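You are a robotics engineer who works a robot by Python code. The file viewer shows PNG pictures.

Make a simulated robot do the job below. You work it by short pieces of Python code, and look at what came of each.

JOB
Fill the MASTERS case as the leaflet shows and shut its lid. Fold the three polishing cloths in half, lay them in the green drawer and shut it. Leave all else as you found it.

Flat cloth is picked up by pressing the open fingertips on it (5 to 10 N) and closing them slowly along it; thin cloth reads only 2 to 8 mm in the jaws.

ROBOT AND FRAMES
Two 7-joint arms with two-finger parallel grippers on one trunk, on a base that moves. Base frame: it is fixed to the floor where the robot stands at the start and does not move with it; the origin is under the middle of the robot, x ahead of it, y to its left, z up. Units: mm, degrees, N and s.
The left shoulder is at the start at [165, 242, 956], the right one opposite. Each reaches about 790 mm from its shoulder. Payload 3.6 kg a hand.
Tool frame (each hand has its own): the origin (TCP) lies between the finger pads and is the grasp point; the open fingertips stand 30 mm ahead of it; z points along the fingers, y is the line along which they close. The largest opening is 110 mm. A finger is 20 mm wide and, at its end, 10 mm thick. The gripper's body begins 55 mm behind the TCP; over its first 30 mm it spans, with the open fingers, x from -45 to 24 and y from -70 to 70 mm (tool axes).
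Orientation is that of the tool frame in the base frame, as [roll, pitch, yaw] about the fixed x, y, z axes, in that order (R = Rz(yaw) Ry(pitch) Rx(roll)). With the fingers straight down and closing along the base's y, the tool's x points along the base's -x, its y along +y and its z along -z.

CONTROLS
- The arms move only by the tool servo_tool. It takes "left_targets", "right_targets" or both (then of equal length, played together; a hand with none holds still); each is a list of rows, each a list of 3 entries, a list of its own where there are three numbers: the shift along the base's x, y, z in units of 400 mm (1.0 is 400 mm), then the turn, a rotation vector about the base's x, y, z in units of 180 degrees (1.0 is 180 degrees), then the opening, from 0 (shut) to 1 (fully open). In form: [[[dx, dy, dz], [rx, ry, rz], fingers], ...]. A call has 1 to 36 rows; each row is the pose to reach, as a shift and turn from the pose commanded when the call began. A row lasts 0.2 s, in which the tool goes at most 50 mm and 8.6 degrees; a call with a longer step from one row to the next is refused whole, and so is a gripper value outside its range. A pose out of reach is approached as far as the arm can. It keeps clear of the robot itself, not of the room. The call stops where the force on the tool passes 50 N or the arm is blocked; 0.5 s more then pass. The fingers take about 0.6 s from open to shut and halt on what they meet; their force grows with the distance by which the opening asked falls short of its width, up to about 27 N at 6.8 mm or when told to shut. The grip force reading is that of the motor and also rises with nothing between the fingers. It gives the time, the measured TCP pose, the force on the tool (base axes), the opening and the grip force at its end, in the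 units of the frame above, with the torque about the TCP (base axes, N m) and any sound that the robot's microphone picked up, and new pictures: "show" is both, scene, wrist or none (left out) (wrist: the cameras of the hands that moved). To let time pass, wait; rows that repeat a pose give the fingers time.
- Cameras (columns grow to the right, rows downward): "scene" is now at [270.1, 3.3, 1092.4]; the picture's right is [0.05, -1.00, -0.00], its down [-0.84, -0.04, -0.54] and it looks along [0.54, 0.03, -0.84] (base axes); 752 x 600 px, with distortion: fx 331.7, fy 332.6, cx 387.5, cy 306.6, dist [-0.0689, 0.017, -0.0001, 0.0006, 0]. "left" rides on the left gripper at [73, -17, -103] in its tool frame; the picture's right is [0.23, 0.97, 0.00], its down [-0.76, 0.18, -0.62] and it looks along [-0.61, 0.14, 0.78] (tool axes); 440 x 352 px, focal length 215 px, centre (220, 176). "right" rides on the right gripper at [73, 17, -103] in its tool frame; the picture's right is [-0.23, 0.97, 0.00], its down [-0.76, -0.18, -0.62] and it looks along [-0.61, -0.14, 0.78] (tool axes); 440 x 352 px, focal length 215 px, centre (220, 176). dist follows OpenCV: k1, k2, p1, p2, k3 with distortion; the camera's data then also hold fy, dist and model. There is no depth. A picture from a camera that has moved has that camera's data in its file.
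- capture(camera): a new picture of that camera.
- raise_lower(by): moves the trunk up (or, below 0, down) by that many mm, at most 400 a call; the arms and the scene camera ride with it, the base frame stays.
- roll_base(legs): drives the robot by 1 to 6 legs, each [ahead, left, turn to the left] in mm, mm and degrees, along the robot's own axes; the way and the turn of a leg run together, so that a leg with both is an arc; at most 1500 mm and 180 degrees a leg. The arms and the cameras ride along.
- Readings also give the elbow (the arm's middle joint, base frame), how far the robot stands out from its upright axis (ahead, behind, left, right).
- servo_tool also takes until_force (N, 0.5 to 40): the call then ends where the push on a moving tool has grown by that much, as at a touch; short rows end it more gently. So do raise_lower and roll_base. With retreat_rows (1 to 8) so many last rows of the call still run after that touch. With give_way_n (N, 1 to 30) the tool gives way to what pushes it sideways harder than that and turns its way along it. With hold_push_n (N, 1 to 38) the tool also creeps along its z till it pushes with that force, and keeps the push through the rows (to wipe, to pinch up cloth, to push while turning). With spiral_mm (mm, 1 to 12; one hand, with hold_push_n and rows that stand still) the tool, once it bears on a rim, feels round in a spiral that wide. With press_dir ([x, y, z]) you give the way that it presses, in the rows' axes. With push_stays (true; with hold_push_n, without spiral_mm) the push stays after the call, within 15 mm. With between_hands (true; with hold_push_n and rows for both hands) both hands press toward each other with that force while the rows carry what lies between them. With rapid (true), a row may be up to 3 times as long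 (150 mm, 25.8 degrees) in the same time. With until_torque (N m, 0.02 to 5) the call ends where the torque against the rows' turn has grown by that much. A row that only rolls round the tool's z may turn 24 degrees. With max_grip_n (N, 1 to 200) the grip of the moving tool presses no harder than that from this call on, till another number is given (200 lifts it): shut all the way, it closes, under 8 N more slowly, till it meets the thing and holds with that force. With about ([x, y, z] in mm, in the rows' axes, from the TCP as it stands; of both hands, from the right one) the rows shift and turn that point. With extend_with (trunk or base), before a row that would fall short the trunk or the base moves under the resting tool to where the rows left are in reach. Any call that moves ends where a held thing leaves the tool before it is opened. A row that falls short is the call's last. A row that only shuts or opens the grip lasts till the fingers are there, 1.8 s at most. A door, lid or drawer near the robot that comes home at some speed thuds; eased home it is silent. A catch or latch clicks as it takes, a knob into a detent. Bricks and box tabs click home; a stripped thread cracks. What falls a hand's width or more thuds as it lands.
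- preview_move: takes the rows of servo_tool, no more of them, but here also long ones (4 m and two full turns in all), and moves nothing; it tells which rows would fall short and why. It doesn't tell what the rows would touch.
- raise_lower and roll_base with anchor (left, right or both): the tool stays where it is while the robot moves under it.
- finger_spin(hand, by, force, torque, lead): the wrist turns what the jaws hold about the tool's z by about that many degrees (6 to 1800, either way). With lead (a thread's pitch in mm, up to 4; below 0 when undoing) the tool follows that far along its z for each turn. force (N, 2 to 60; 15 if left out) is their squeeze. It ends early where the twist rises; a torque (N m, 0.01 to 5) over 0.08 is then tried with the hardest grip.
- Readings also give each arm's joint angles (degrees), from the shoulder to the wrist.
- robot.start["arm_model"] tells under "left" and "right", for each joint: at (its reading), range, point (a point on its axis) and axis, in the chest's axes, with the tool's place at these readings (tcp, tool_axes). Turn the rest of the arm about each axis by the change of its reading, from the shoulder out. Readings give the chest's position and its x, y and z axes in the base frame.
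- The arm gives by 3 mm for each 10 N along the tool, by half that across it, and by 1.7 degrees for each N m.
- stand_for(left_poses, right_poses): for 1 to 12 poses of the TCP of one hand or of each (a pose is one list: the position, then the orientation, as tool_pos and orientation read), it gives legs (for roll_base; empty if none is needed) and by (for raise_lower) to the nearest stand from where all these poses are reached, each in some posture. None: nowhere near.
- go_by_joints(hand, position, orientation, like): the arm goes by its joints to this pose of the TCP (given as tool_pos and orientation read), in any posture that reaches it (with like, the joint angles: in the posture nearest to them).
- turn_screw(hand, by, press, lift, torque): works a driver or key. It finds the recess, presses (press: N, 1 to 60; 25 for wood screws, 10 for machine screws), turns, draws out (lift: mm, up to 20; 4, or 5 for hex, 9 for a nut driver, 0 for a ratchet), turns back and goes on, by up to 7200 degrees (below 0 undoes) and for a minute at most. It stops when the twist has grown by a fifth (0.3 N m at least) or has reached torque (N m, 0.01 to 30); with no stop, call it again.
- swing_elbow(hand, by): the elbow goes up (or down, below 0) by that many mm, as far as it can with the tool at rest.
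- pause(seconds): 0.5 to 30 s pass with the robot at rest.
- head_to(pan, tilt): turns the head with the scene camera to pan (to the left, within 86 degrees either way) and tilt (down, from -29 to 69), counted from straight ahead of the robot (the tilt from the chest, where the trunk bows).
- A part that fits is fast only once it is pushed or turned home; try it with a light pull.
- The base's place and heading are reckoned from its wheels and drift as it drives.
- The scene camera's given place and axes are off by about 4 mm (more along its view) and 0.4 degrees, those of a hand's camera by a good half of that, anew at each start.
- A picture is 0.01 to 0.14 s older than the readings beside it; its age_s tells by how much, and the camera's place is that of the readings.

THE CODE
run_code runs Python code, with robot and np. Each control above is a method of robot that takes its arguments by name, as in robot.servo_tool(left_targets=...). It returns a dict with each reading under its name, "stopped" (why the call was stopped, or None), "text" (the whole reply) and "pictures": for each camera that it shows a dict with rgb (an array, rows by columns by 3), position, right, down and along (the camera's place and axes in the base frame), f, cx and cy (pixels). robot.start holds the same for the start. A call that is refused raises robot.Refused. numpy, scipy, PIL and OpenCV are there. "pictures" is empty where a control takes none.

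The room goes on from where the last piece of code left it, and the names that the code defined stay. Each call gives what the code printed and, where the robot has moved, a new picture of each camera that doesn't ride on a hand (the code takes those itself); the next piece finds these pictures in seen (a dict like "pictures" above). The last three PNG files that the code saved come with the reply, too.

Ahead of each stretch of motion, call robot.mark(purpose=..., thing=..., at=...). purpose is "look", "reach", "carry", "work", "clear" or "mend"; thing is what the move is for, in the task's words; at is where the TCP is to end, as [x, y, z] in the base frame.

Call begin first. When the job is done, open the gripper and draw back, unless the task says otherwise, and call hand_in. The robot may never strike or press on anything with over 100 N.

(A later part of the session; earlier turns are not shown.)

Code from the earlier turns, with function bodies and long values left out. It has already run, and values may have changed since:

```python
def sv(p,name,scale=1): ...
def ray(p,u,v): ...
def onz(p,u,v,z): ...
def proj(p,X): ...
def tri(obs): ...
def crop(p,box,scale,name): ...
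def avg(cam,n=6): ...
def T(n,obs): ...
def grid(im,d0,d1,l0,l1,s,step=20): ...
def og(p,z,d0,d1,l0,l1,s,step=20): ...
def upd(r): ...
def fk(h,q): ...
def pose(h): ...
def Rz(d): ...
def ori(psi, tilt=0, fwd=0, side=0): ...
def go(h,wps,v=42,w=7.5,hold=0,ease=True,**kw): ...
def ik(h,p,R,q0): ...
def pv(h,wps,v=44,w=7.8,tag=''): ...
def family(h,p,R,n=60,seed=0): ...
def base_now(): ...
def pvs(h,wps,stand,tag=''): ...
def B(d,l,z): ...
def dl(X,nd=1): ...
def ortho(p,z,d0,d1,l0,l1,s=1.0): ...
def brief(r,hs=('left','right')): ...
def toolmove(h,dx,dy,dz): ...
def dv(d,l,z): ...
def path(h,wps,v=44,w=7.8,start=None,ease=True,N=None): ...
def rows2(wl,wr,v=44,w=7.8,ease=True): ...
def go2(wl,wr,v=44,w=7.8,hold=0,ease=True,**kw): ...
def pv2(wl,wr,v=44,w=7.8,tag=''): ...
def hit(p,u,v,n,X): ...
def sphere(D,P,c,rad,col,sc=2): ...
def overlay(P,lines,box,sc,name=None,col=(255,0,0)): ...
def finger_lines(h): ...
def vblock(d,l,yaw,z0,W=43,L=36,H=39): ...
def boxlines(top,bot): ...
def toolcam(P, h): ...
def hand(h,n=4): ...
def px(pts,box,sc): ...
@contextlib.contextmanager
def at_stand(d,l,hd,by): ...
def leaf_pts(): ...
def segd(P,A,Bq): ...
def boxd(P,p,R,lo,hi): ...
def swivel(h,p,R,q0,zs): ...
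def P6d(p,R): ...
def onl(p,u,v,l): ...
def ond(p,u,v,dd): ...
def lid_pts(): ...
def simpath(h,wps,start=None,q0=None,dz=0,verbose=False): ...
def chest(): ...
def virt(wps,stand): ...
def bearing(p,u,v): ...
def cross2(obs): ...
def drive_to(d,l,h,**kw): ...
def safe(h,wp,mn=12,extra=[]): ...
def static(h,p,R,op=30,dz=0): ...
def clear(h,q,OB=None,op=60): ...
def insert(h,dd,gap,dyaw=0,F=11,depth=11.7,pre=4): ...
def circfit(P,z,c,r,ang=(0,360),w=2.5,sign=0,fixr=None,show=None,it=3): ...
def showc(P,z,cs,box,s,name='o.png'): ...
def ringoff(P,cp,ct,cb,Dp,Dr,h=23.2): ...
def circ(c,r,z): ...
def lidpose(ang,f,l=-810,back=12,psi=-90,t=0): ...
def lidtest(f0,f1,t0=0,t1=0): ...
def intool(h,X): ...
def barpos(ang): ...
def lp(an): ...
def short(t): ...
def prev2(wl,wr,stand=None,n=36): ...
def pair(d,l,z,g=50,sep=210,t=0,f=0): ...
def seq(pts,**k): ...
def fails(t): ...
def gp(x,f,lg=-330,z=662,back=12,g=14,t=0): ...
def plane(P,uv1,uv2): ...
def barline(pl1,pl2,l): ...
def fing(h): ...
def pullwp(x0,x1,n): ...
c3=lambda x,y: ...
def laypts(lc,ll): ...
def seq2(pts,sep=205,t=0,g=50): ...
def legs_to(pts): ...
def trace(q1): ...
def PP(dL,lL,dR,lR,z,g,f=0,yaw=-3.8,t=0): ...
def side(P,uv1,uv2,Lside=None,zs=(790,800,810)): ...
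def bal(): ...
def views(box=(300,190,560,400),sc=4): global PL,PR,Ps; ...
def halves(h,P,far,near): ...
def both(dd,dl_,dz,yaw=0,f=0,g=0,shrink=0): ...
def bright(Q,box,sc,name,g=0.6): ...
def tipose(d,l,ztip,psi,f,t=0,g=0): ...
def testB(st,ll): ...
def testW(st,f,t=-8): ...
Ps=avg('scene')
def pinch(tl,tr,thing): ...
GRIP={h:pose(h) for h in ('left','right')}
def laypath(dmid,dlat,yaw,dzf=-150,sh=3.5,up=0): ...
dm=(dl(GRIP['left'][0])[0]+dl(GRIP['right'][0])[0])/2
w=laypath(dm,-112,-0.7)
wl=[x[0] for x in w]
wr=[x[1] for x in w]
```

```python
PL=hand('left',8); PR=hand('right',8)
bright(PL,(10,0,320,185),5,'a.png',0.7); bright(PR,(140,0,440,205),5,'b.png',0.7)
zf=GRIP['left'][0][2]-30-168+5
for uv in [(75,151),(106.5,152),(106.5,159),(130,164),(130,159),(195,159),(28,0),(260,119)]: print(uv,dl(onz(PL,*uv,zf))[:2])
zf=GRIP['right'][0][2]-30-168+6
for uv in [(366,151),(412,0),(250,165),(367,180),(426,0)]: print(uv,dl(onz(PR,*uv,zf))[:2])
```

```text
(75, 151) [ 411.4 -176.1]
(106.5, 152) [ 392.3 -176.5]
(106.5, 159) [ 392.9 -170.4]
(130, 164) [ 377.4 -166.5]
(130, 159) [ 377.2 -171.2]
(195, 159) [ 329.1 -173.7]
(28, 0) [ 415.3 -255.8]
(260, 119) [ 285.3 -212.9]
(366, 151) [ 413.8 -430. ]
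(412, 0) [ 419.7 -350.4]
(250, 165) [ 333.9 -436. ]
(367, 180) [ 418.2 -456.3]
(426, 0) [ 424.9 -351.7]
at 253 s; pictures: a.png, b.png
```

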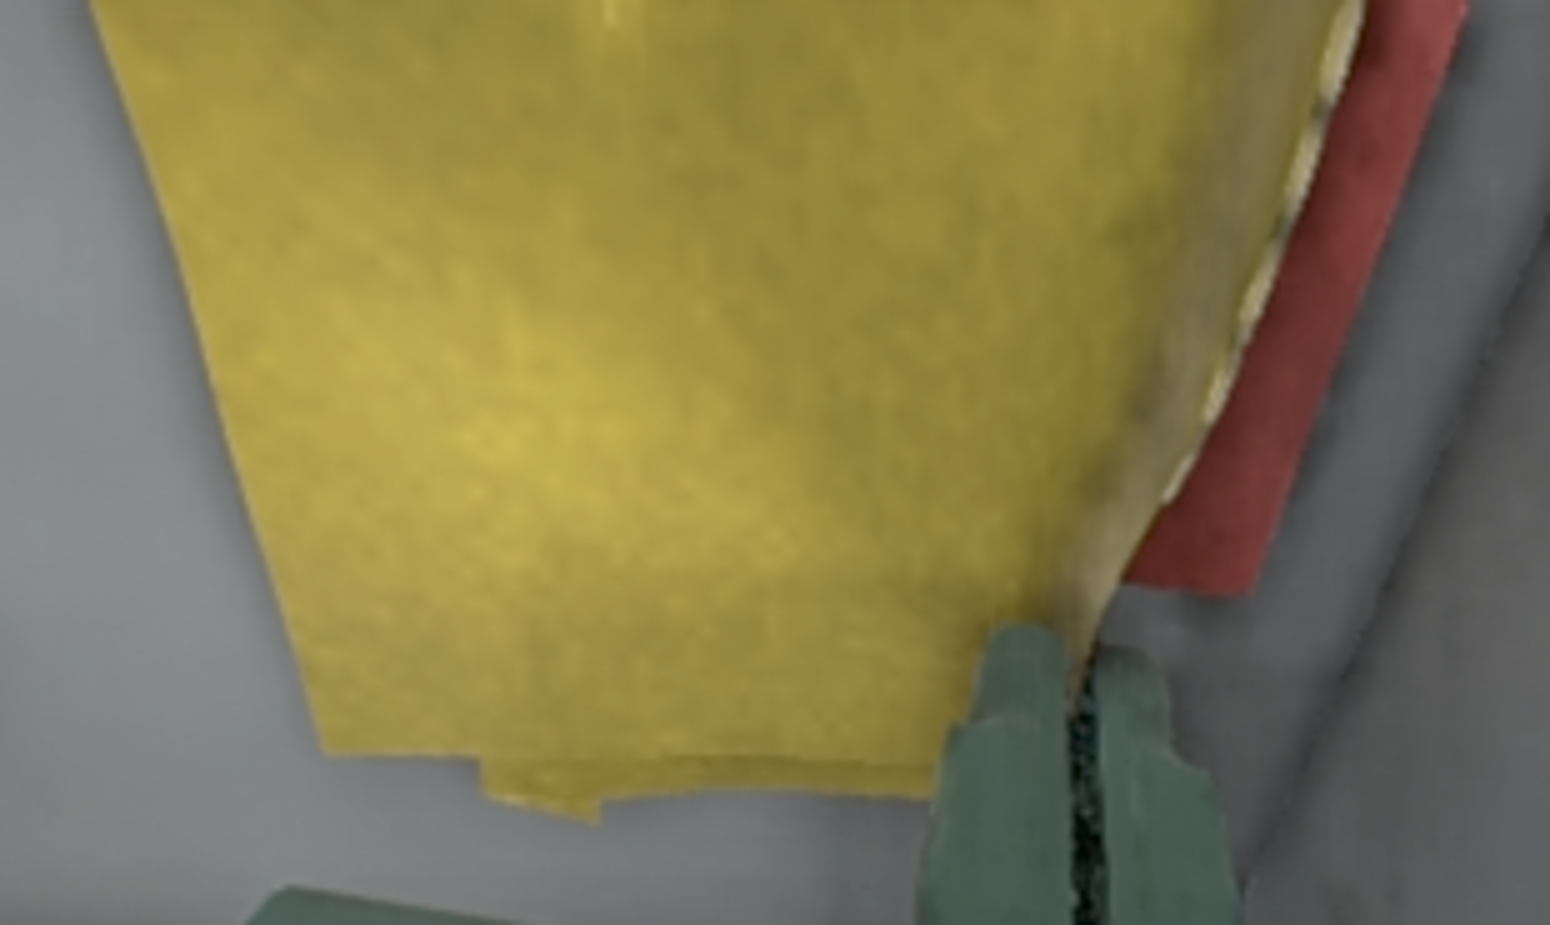

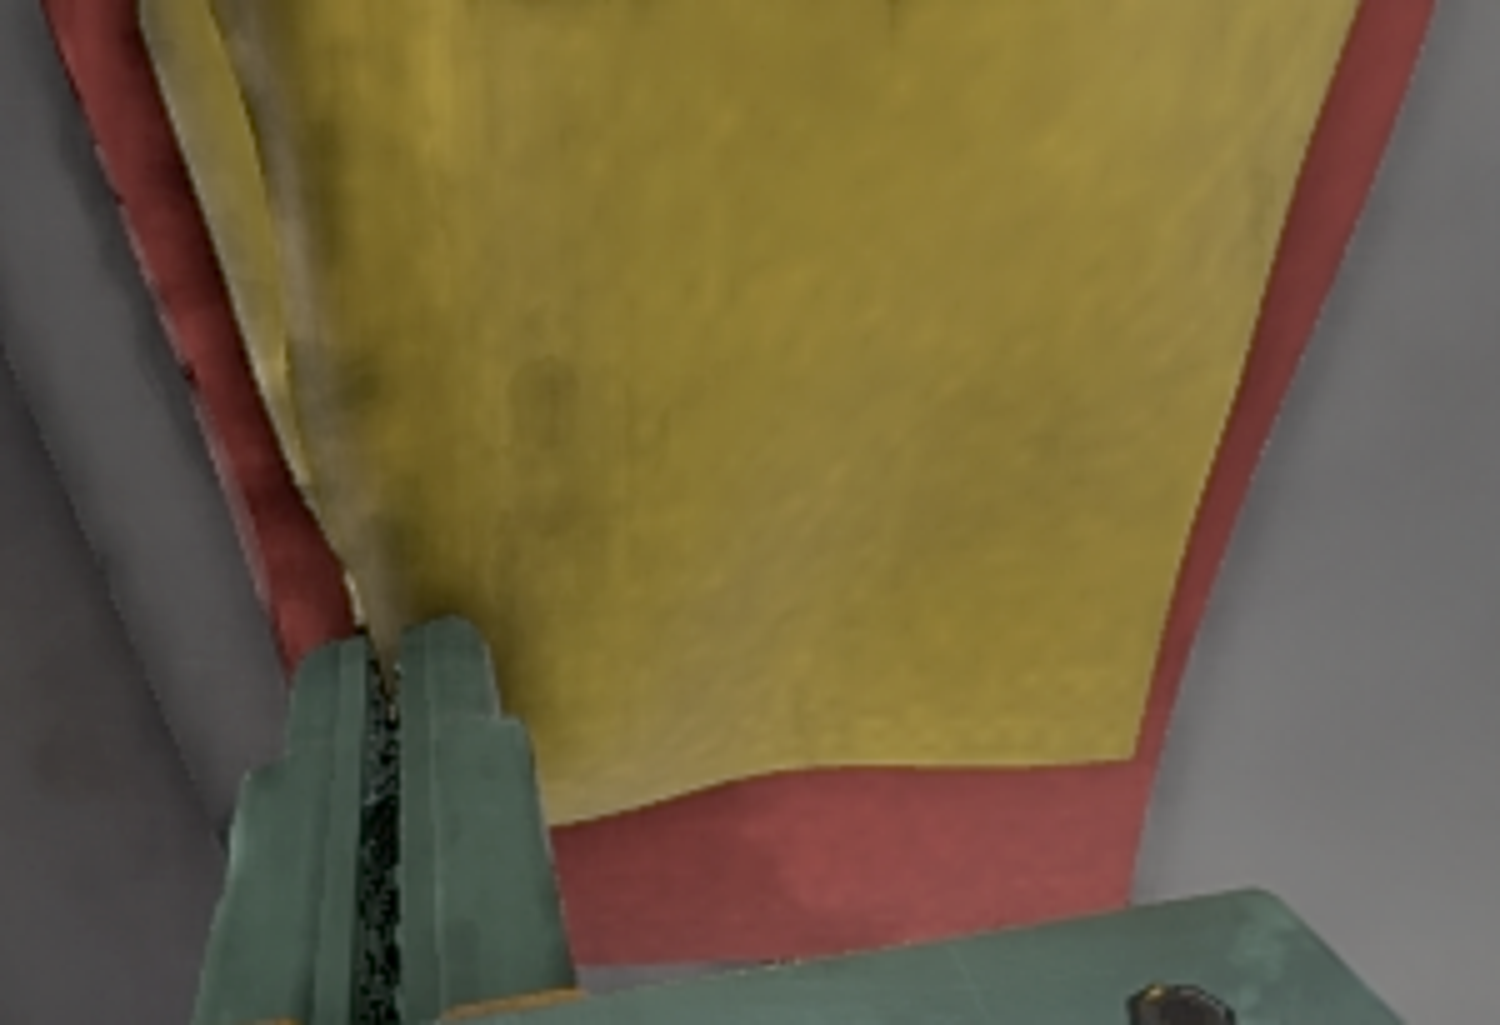

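```python
for nm,uv,d_ in [('L tip',(306.5,260.5),627),('L near corner',(301.5,312),630),('R tip',(440,256.5),630),('R near corner',(445.8,309.5),625),('R far corner',(452.5,293),655),('mid edge',(385,309),630)]:
    print(nm,dl(ond(Ps,*uv,d_)))
for z in (622,628,634,640):
    print(z,'L front wall',dl(onz(PL,335,3,z))[:2],dl(onz(PL,264,168,z))[:2],'left wall',dl(onz(PL,15,207,z))[:2])
for z in (632,638,644,650):
    print(z,'R front wall',dl(onz(PR,112,3,z))[:2],dl(onz(PR,180,150,z))[:2])
print('rim L',[dl(onz(PL,420,219,z))[:2] for z in (735,745)],'rim R',[dl(onz(PR,20,200,z))[:2] for z in (745,755)])
bright(PL,(0,0,440,352),3,'a.png',0.55); bright(PR,(0,0,440,352),3,'b.png',0.55)
```

```text
L tip [ 565.5 -310.4  936.5]
L near corner [ 579.5 -283.9  819.9]
R tip [ 492.6 -498.9  940.1]
R near corner [ 479.7 -517.5  829.2]
R far corner [ 502.1 -542.2  840.1]
mid edge [ 524.  -421.2  826.2]
622 L front wall [ 257.  -287.6] [ 257.  -158.8] left wall [ 467.7 -110.3]
628 L front wall [ 261.2 -287. ] [ 261.3 -163.4] left wall [ 463.5 -116.8]
634 L front wall [ 265.5 -286.4] [ 265.5 -168. ] left wall [ 459.2 -123.4]
640 L front wall [ 269.7 -285.8] [ 269.8 -172.6] left wall [ 455. -130.]
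632 R front wall [ 265.6 -314.3] [ 269.1 -423.8]
638 R front wall [ 269.6 -315. ] [ 273.  -420.1]
644 R front wall [ 273.6 -315.7] [ 276.9 -416.5]
650 R front wall [ 277.7 -316.4] [ 280.8 -412.8]
rim L [array([ 253.3, -220.9]), array([ 283.9, -235.4])] rim R [array([ 264.3, -371. ]), array([ 291.4, -360.6])]
at 253 s; pictures: a.png, b.png
```

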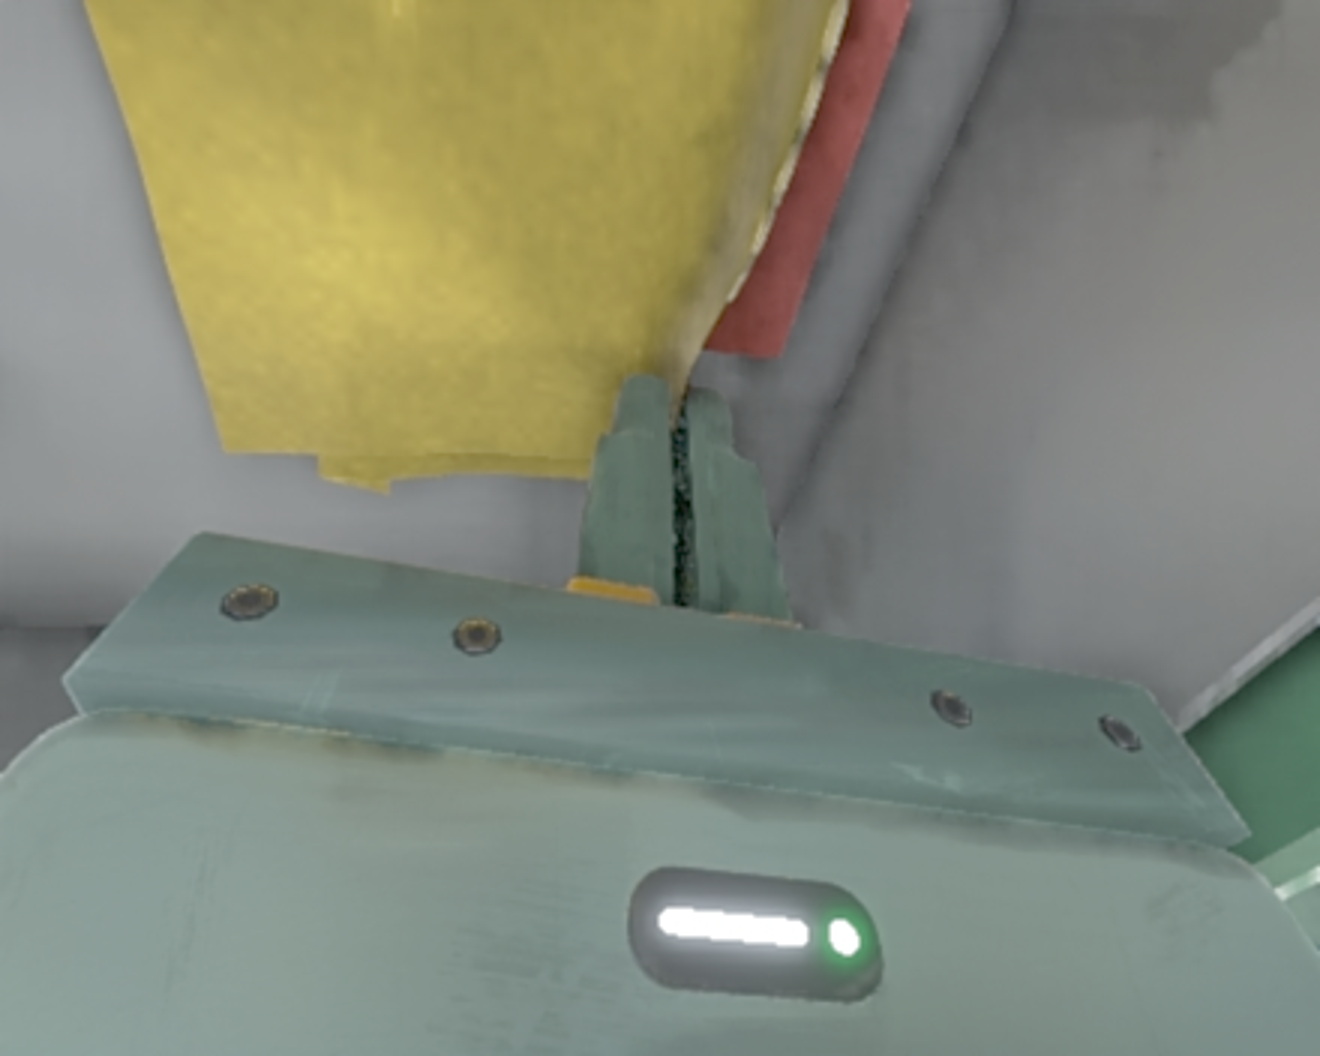

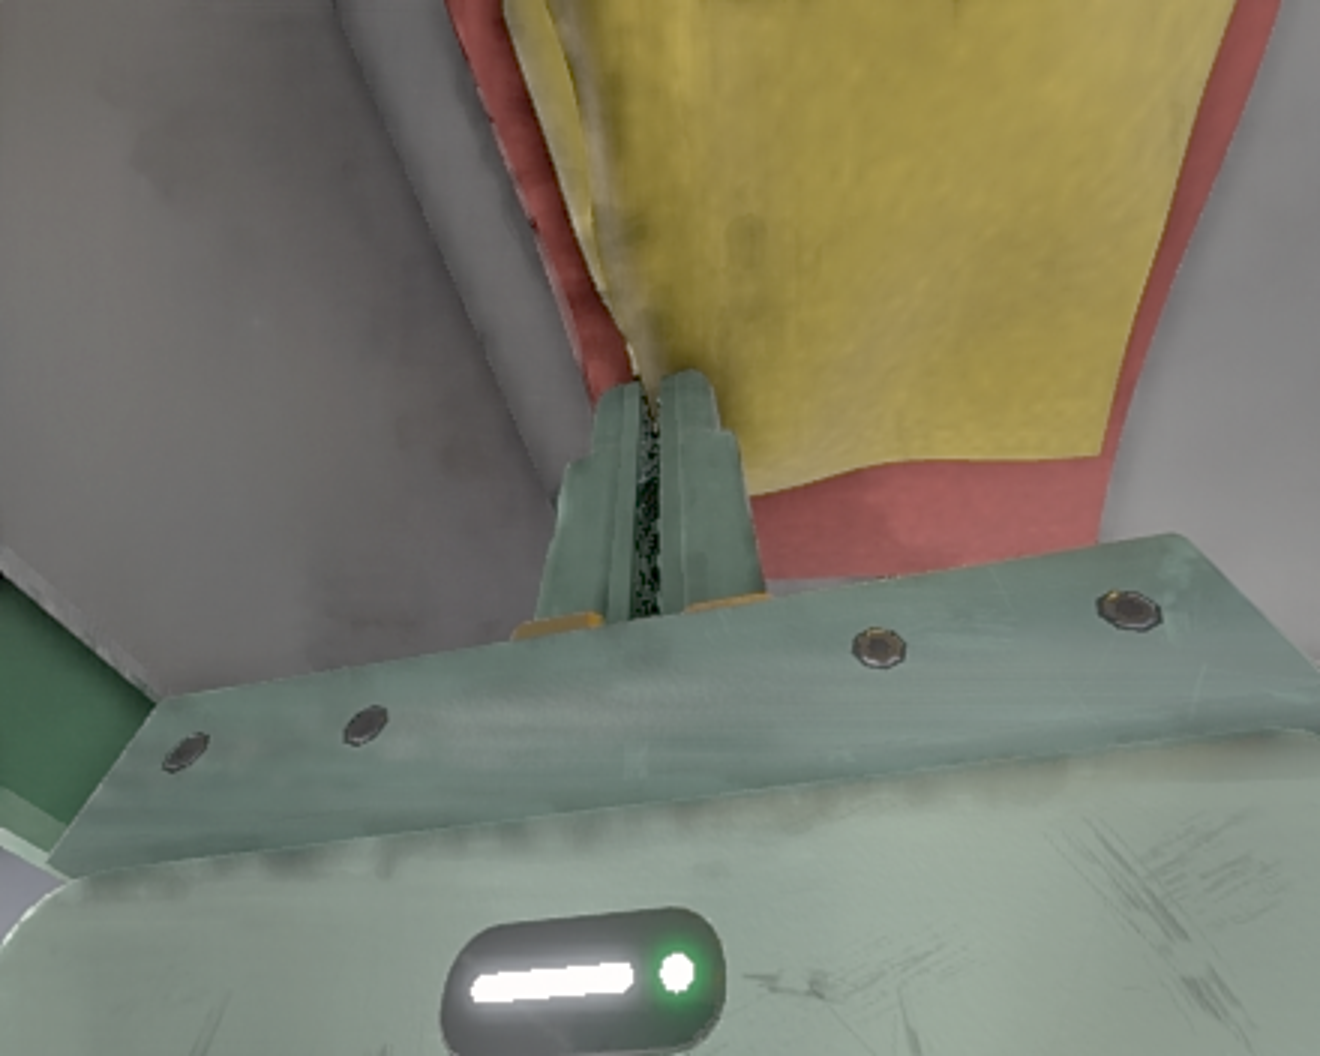

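```python
DL=-112; YW=-0.7
def LP(T_,sh=3.5): 
    w=[both(d_-dm,DL,z_,YW,f_,0,sh) for d_,z_,f_ in T_]; return [x[0] for x in w],[x[1] for x in w]
wl,wr=LP([(352,-120,-11),(386,-84,-9),(420,-52,-7),(456,-30,-5)])
t=pv2(wl,wr,v=22)
if 'every row is in reach' in t['text']:
    robot.mark(purpose="mend",thing="yellow polishing cloth",at=list(wl[-1][0]))
    r=go2(wl,wr,v=22); bal()
    views((300,340,620,600),4); bright(Ps,(330,370,590,590),5,'b.png',0.7)
```

```text
10 rows: every row is in reach
t 254.9 stopped: None
left dl [ 454.  -199.3  795.4] ori [174.8, 0.2, -68.4] F [-0.1, -0.4, -0.1] Tq [0.03, 0.01, -0.03] open 2.3 gf 27.3 q [106.8, 13.0, -112.9, 103.1, -109.7, 80.5, -25.0] elb [ 444.   66. 1095.]
right dl [ 459.7 -403.9  807.4] ori [-174.7, 0.2, 111.4] F [0.0, 0.5, -0.1] Tq [-0.03, 0.02, 0.01] open 2.9 gf 5.5 q [103.5, 44.4, -107.7, 116.9, -120.3, 90.4, -44.2] elb [ 370. -659. 1080.]
  | left joints allow a turn about the tool's z of: [150.0, -230.0]
  | right joints allow a turn about the tool's z of: [250.0, -130.0]
  | stops so far: 1
left dl [ 454.  -199.3  795.4] F [-0.2 -0.3 -0.1] mean [-1.46, -0.31, 7.31] Tq tool [ 0.002 -0.034  0.027] open 2.3 gf 27.3
right dl [ 459.7 -403.9  807.4] F [ 0.2  0.5 -0.1] mean [-0.55, 1.02, 2.85] Tq tool [ 0.03  -0.021 -0.008] open 2.9 gf 5.5
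at 256 s; pictures: scene, a.png, b.png
```

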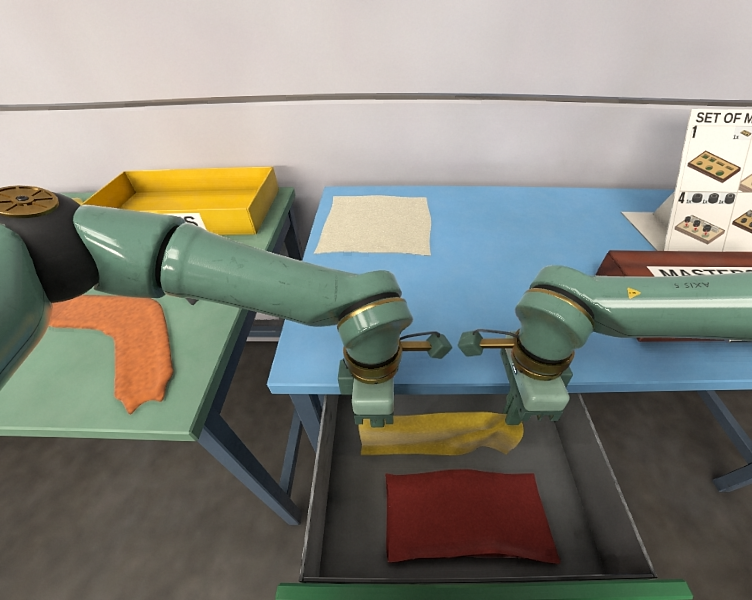

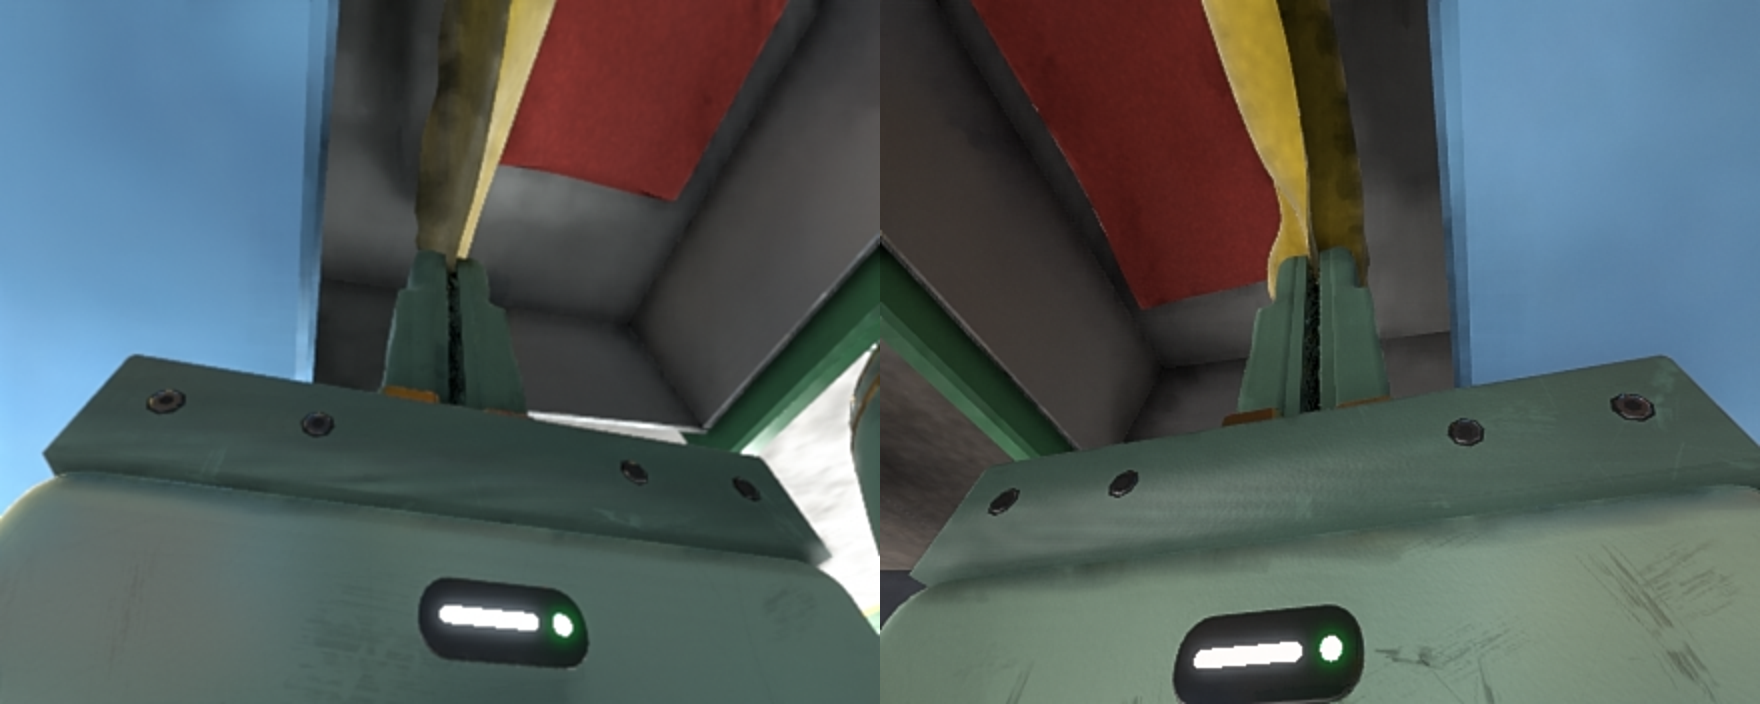

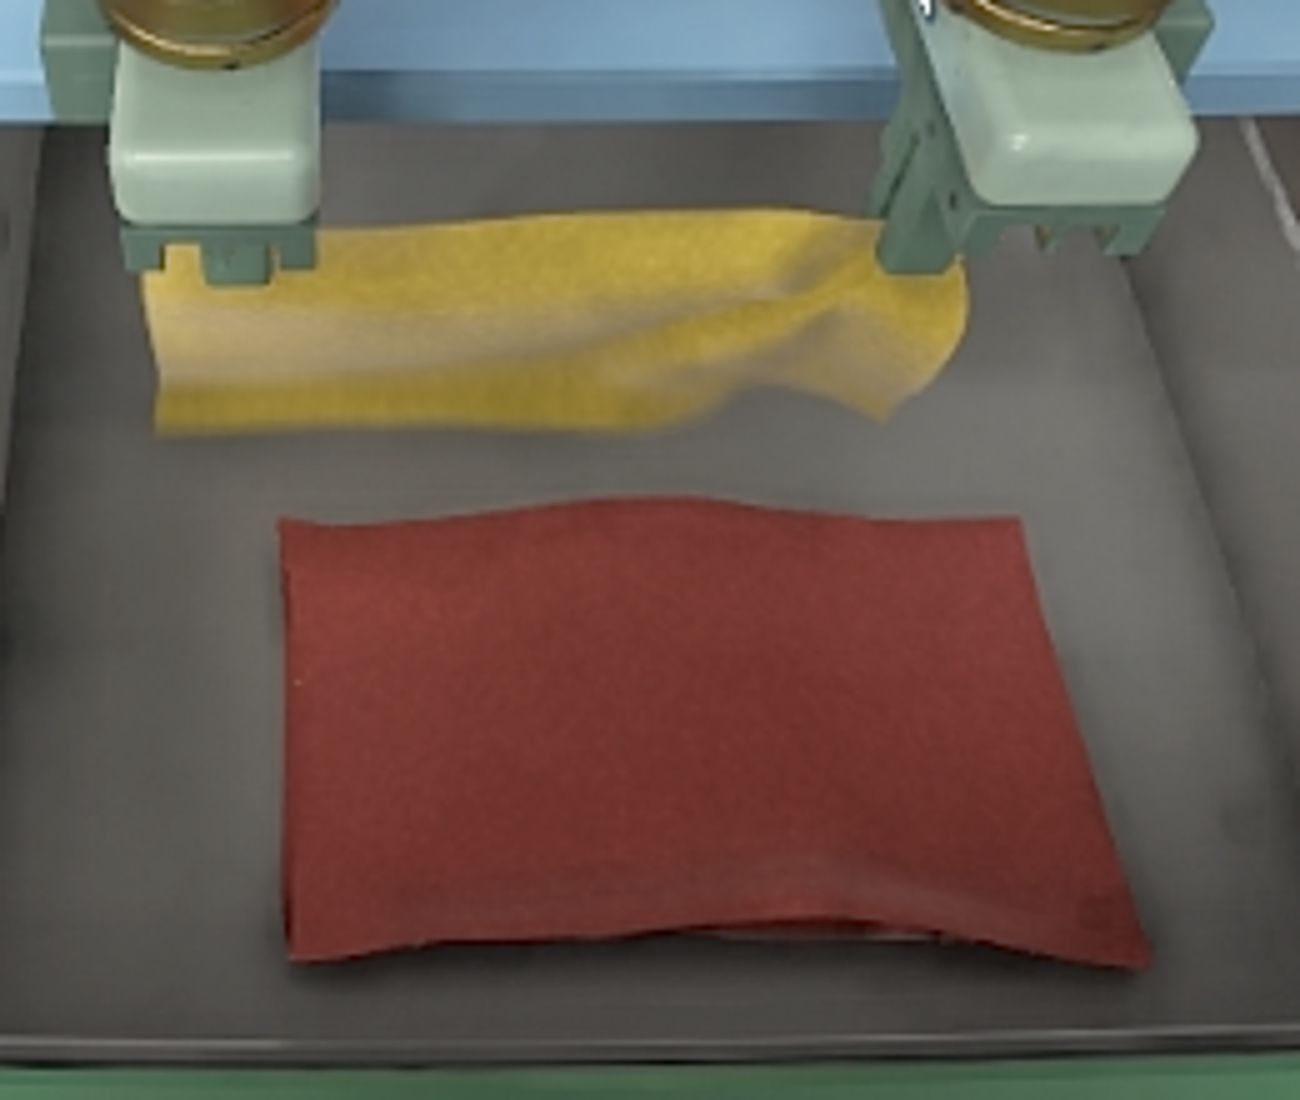

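```python
print('bench edge in hands',dl(onz(PL,163,60,795))[:2],dl(onz(PR,281,60,807))[:2])
def LP2(T_,sh=3.5): 
    w=[both(d_-dm,l_,z_,YW,f_,0,sh) for d_,l_,z_,f_ in T_]; return [x[0] for x in w],[x[1] for x in w]
ph1=[(457,-138,-46,-5),(446,-147,-53,-6),(420,-148,-57,-7),(388,-148,-67,-9)]
ph2=[(366,-148,-90,-11),(343,-148,-120,-14),(321,-148,-149,-17)]
a_,b_=LP2(ph1+ph2); t=pv2(a_,b_,v=14)
if 'every row is in reach' in t['text']:
    wl,wr=LP2(ph1); r=go2(wl,wr,v=14); bal()
    views((300,340,620,600),4); bright(Ps,(350,390,610,590),5,'b.png',0.7)
```

```text
bench edge in hands [ 491.5 -249. ] [ 496.8 -355.1]
 17 rows: every row is in reach
t 258.7 stopped: None
left dl [ 384.2 -235.4  759.2] ori [171.0, -0.3, -68.5] F [0.3, -0.2, -0.1] Tq [0.02, 0.02, -0.03] open 2.3 gf 26.7 q [100.3, 6.5, -113.4, 106.1, -113.4, 78.4, -13.4] elb [ 444.   30. 1059.]
right dl [ 390.7 -440.1  769.8] ori [-171.0, -0.3, 111.4] F [0.5, 0.2, 0.4] Tq [0.03, 0.08, 0.0] open 2.9 gf 5.3 q [99.5, 53.8, -113.4, 127.1, -124.9, 86.0, -40.7] elb [ 331. -696. 1063.]
  | left joints allow a turn about the tool's z of: [160.0, -220.0]
  | right joints allow a turn about the tool's z of: [240.0, -140.0]
  | stops so far: 1
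left dl [ 384.2 -235.4  759.2] F [ 0.2 -0.3 -0.1] mean [-1.46, -0.31, 7.31] Tq tool [-0.011 -0.03   0.026] open 2.3 gf 26.7
right dl [ 390.7 -440.1  769.8] F [ 0.5 -0.   0.4] mean [-0.55, 1.02, 2.85] Tq tool [ 0.064  0.056 -0.009] open 2.9 gf 5.3
at 259 s; pictures: scene, a.png, b.png
```

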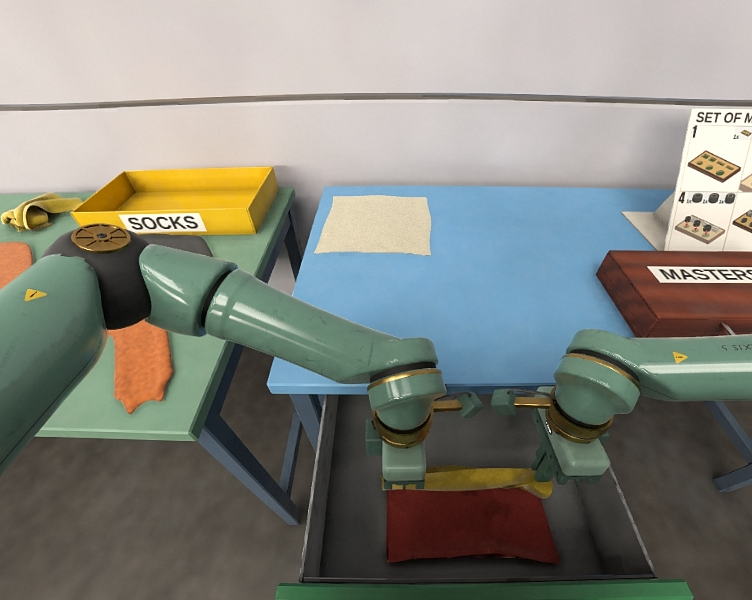

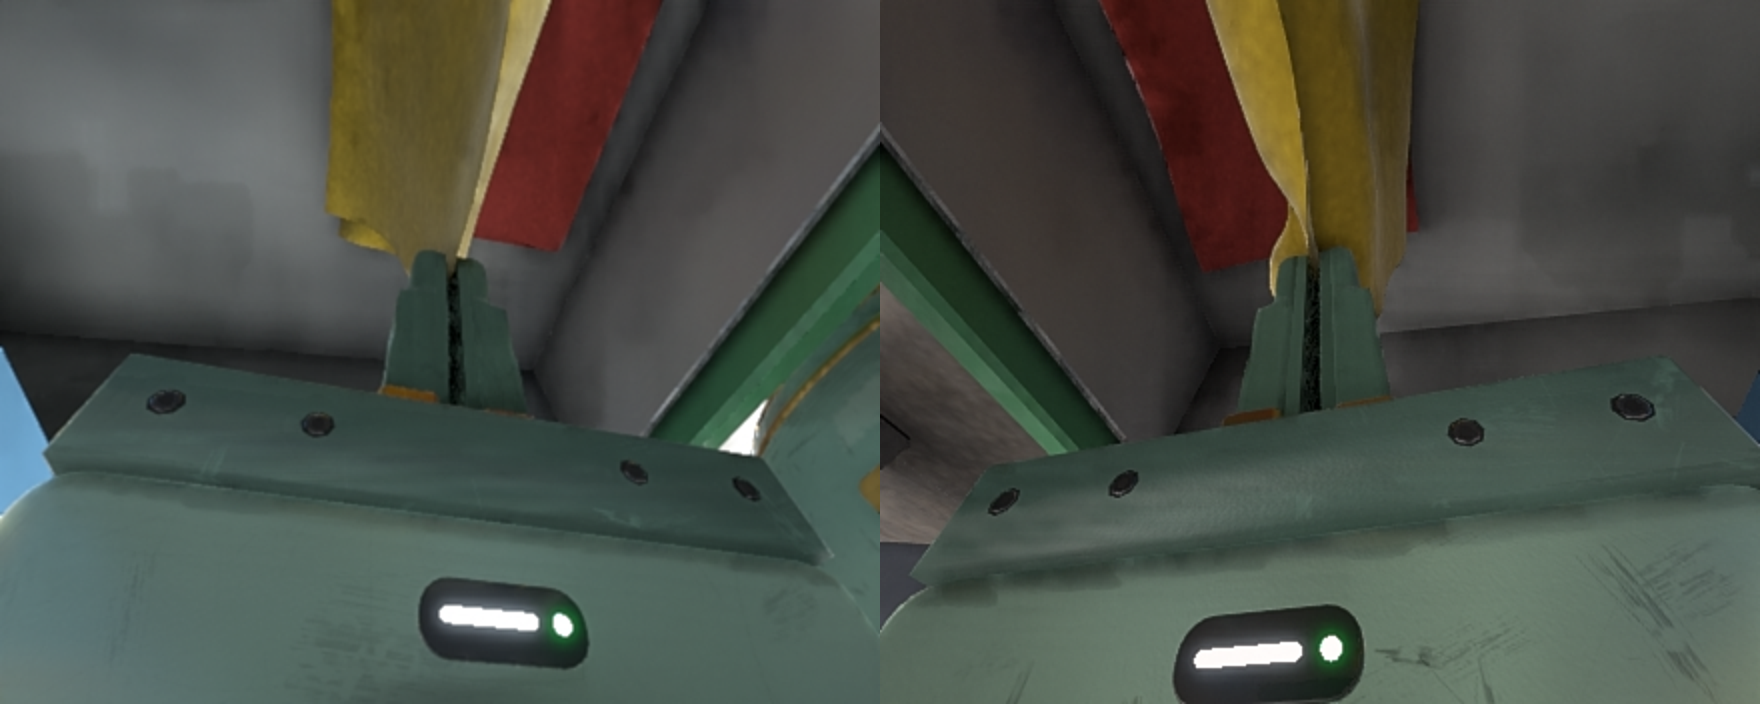

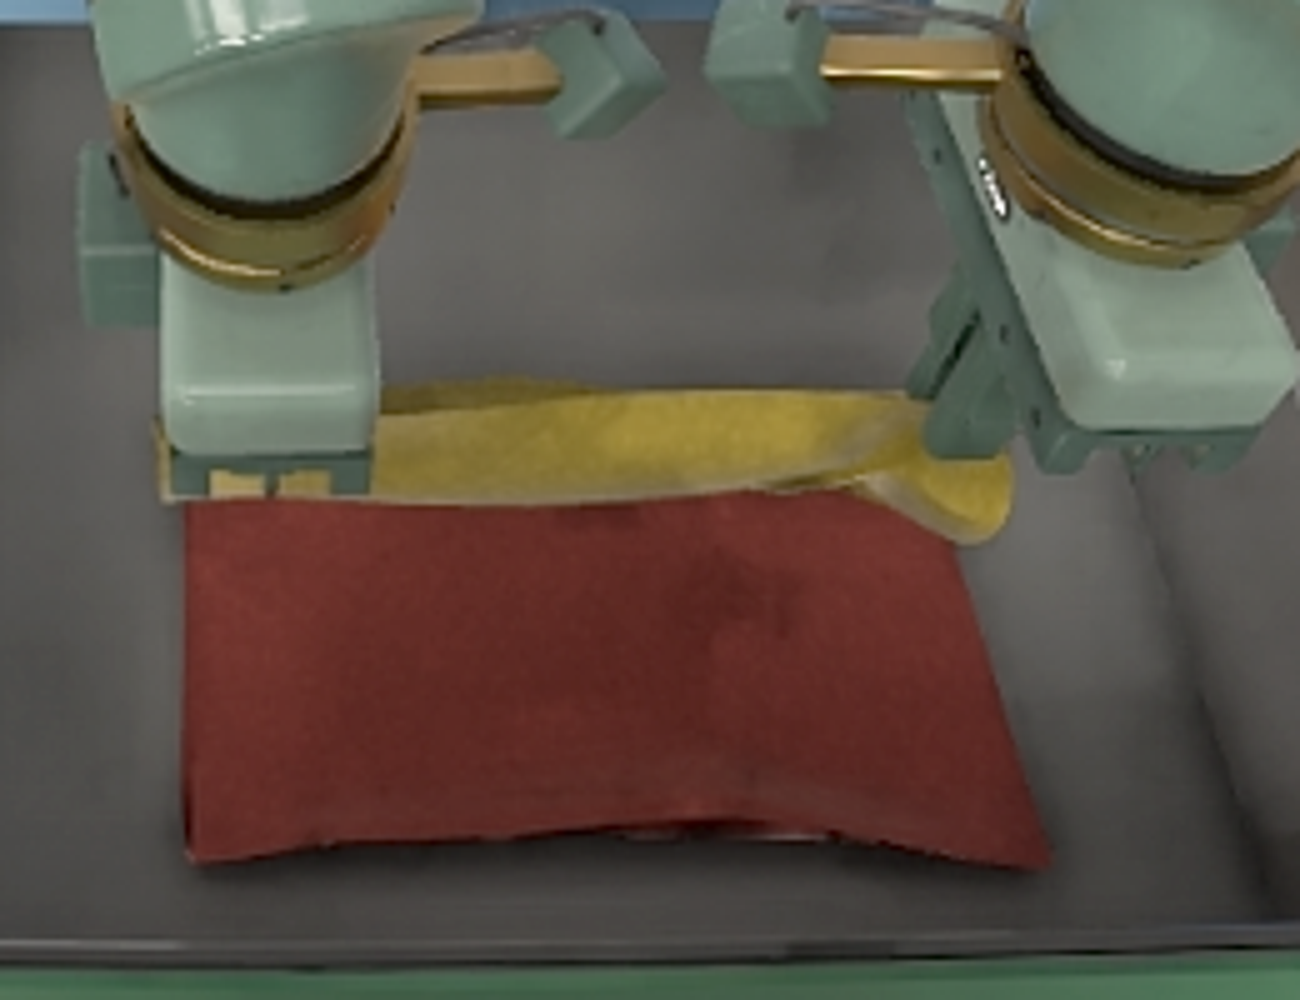

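```python
PL=hand('left',10); PR=hand('right',10)
bright(PL,(150,70,250,150),12,'a.png',0.6); bright(PR,(220,60,300,170),9,'b.png',0.6)
for z in (628,640,650):
    print(z,[dl(onz(PL,*uv,z))[:2] for uv in [(163.5,105.5),(170,118),(176,121),(194,126),(168,20)]])
```

```text
628 [array([ 423.5, -213.4]), array([ 415.7, -200.3]), array([ 408.9, -197.7]), array([ 388.1, -194.5]), array([ 424. , -288.9])]
640 [array([ 423.2, -218.3]), array([ 415.9, -205.8]), array([ 409.4, -203.4]), array([ 389.7, -200.3]), array([ 423.7, -289.9])]
650 [array([ 423. , -222.4]), array([ 416. , -210.5]), array([ 409.9, -208.1]), array([ 391. , -205.2]), array([ 423.5, -290.6])]
at 259 s; pictures: a.png, b.png
```

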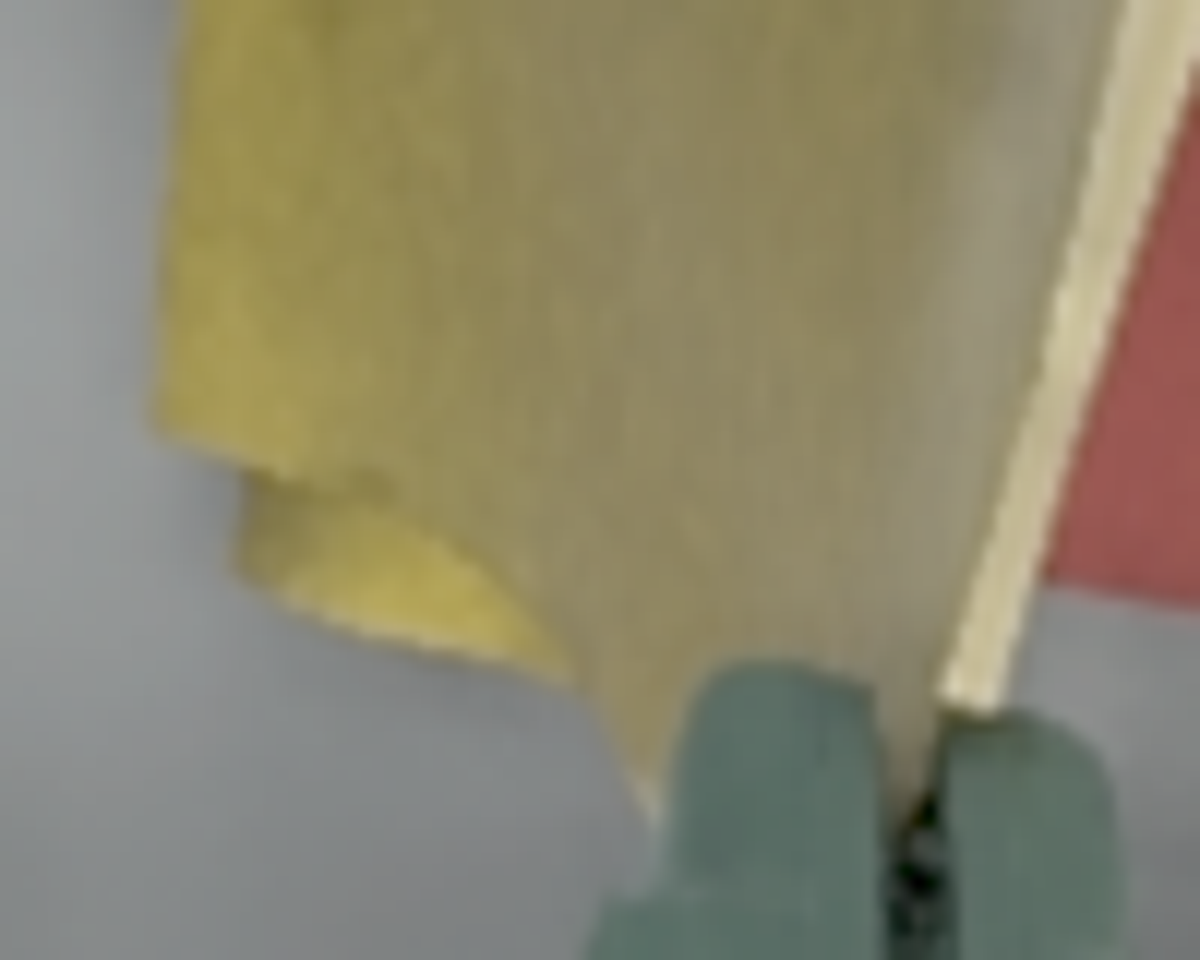

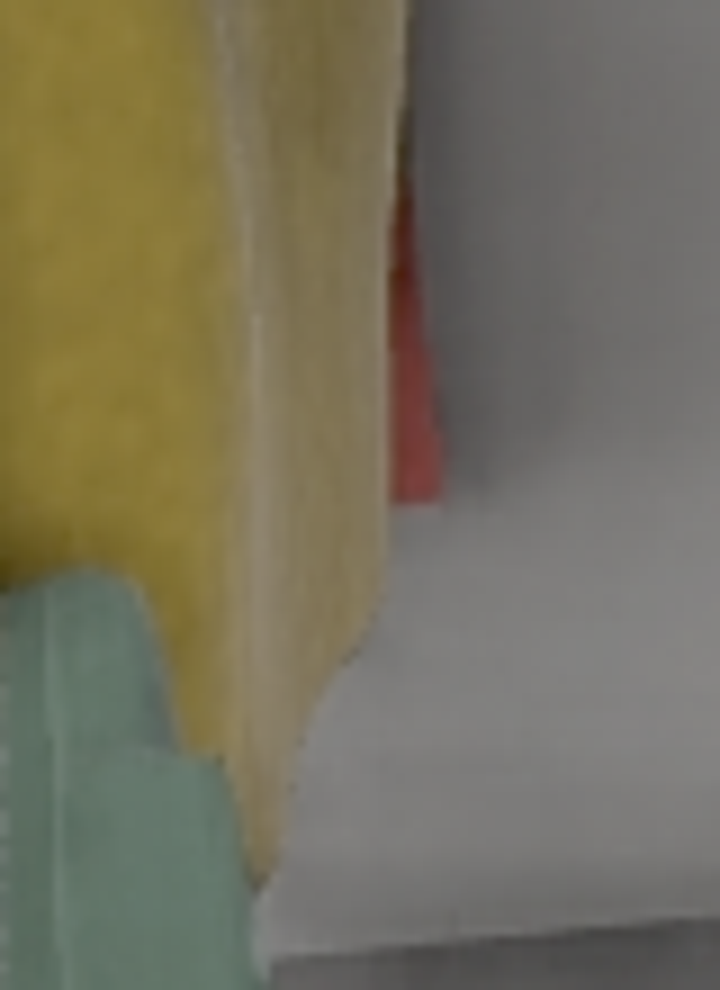

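```python
wl,wr=LP2(ph2); r=go2(wl,wr,v=16); bal()
views((300,380,640,600),3)
bright(PL,(10,0,320,185),4,'b.png',0.7); bright(PR,(140,0,440,205),4,'c.png',0.7)
```

```text
t 260.6 stopped: None
left dl [ 317.7 -235.1  676.2] ori [163.0, 0.0, -69.0] F [0.2, -0.1, -0.1] Tq [0.01, 0.0, -0.05] open 2.3 gf 27.0 q [87.4, 3.7, -119.0, 101.9, -116.3, 72.7, -11.0] elb [429.  17. 988.]
right dl [ 323.6 -439.5  687.4] ori [-163.0, 0.3, 111.5] F [0.5, 0.0, 0.4] Tq [0.04, 0.05, -0.01] open 2.9 gf 5.0 q [86.0, 50.9, -118.0, 123.9, -130.2, 79.4, -35.7] elb [ 328. -686. 1011.]
  | left joints allow a turn about the tool's z of: [160.0, -210.0]
  | right joints allow a turn about the tool's z of: [240.0, -150.0]
  | stops so far: 1
left dl [ 317.7 -235.1  676.2] F [ 0.1 -0.2 -0.1] mean [-1.46, -0.31, 7.31] Tq tool [ 0.004 -0.024  0.045] open 2.3 gf 27.0
right dl [ 323.6 -439.5  687.4] F [ 0.5 -0.2  0.4] mean [-0.55, 1.02, 2.85] Tq tool [ 0.032  0.056 -0.007] open 2.9 gf 5.0
at 261 s; pictures: scene, a.png, b.png, c.png
```

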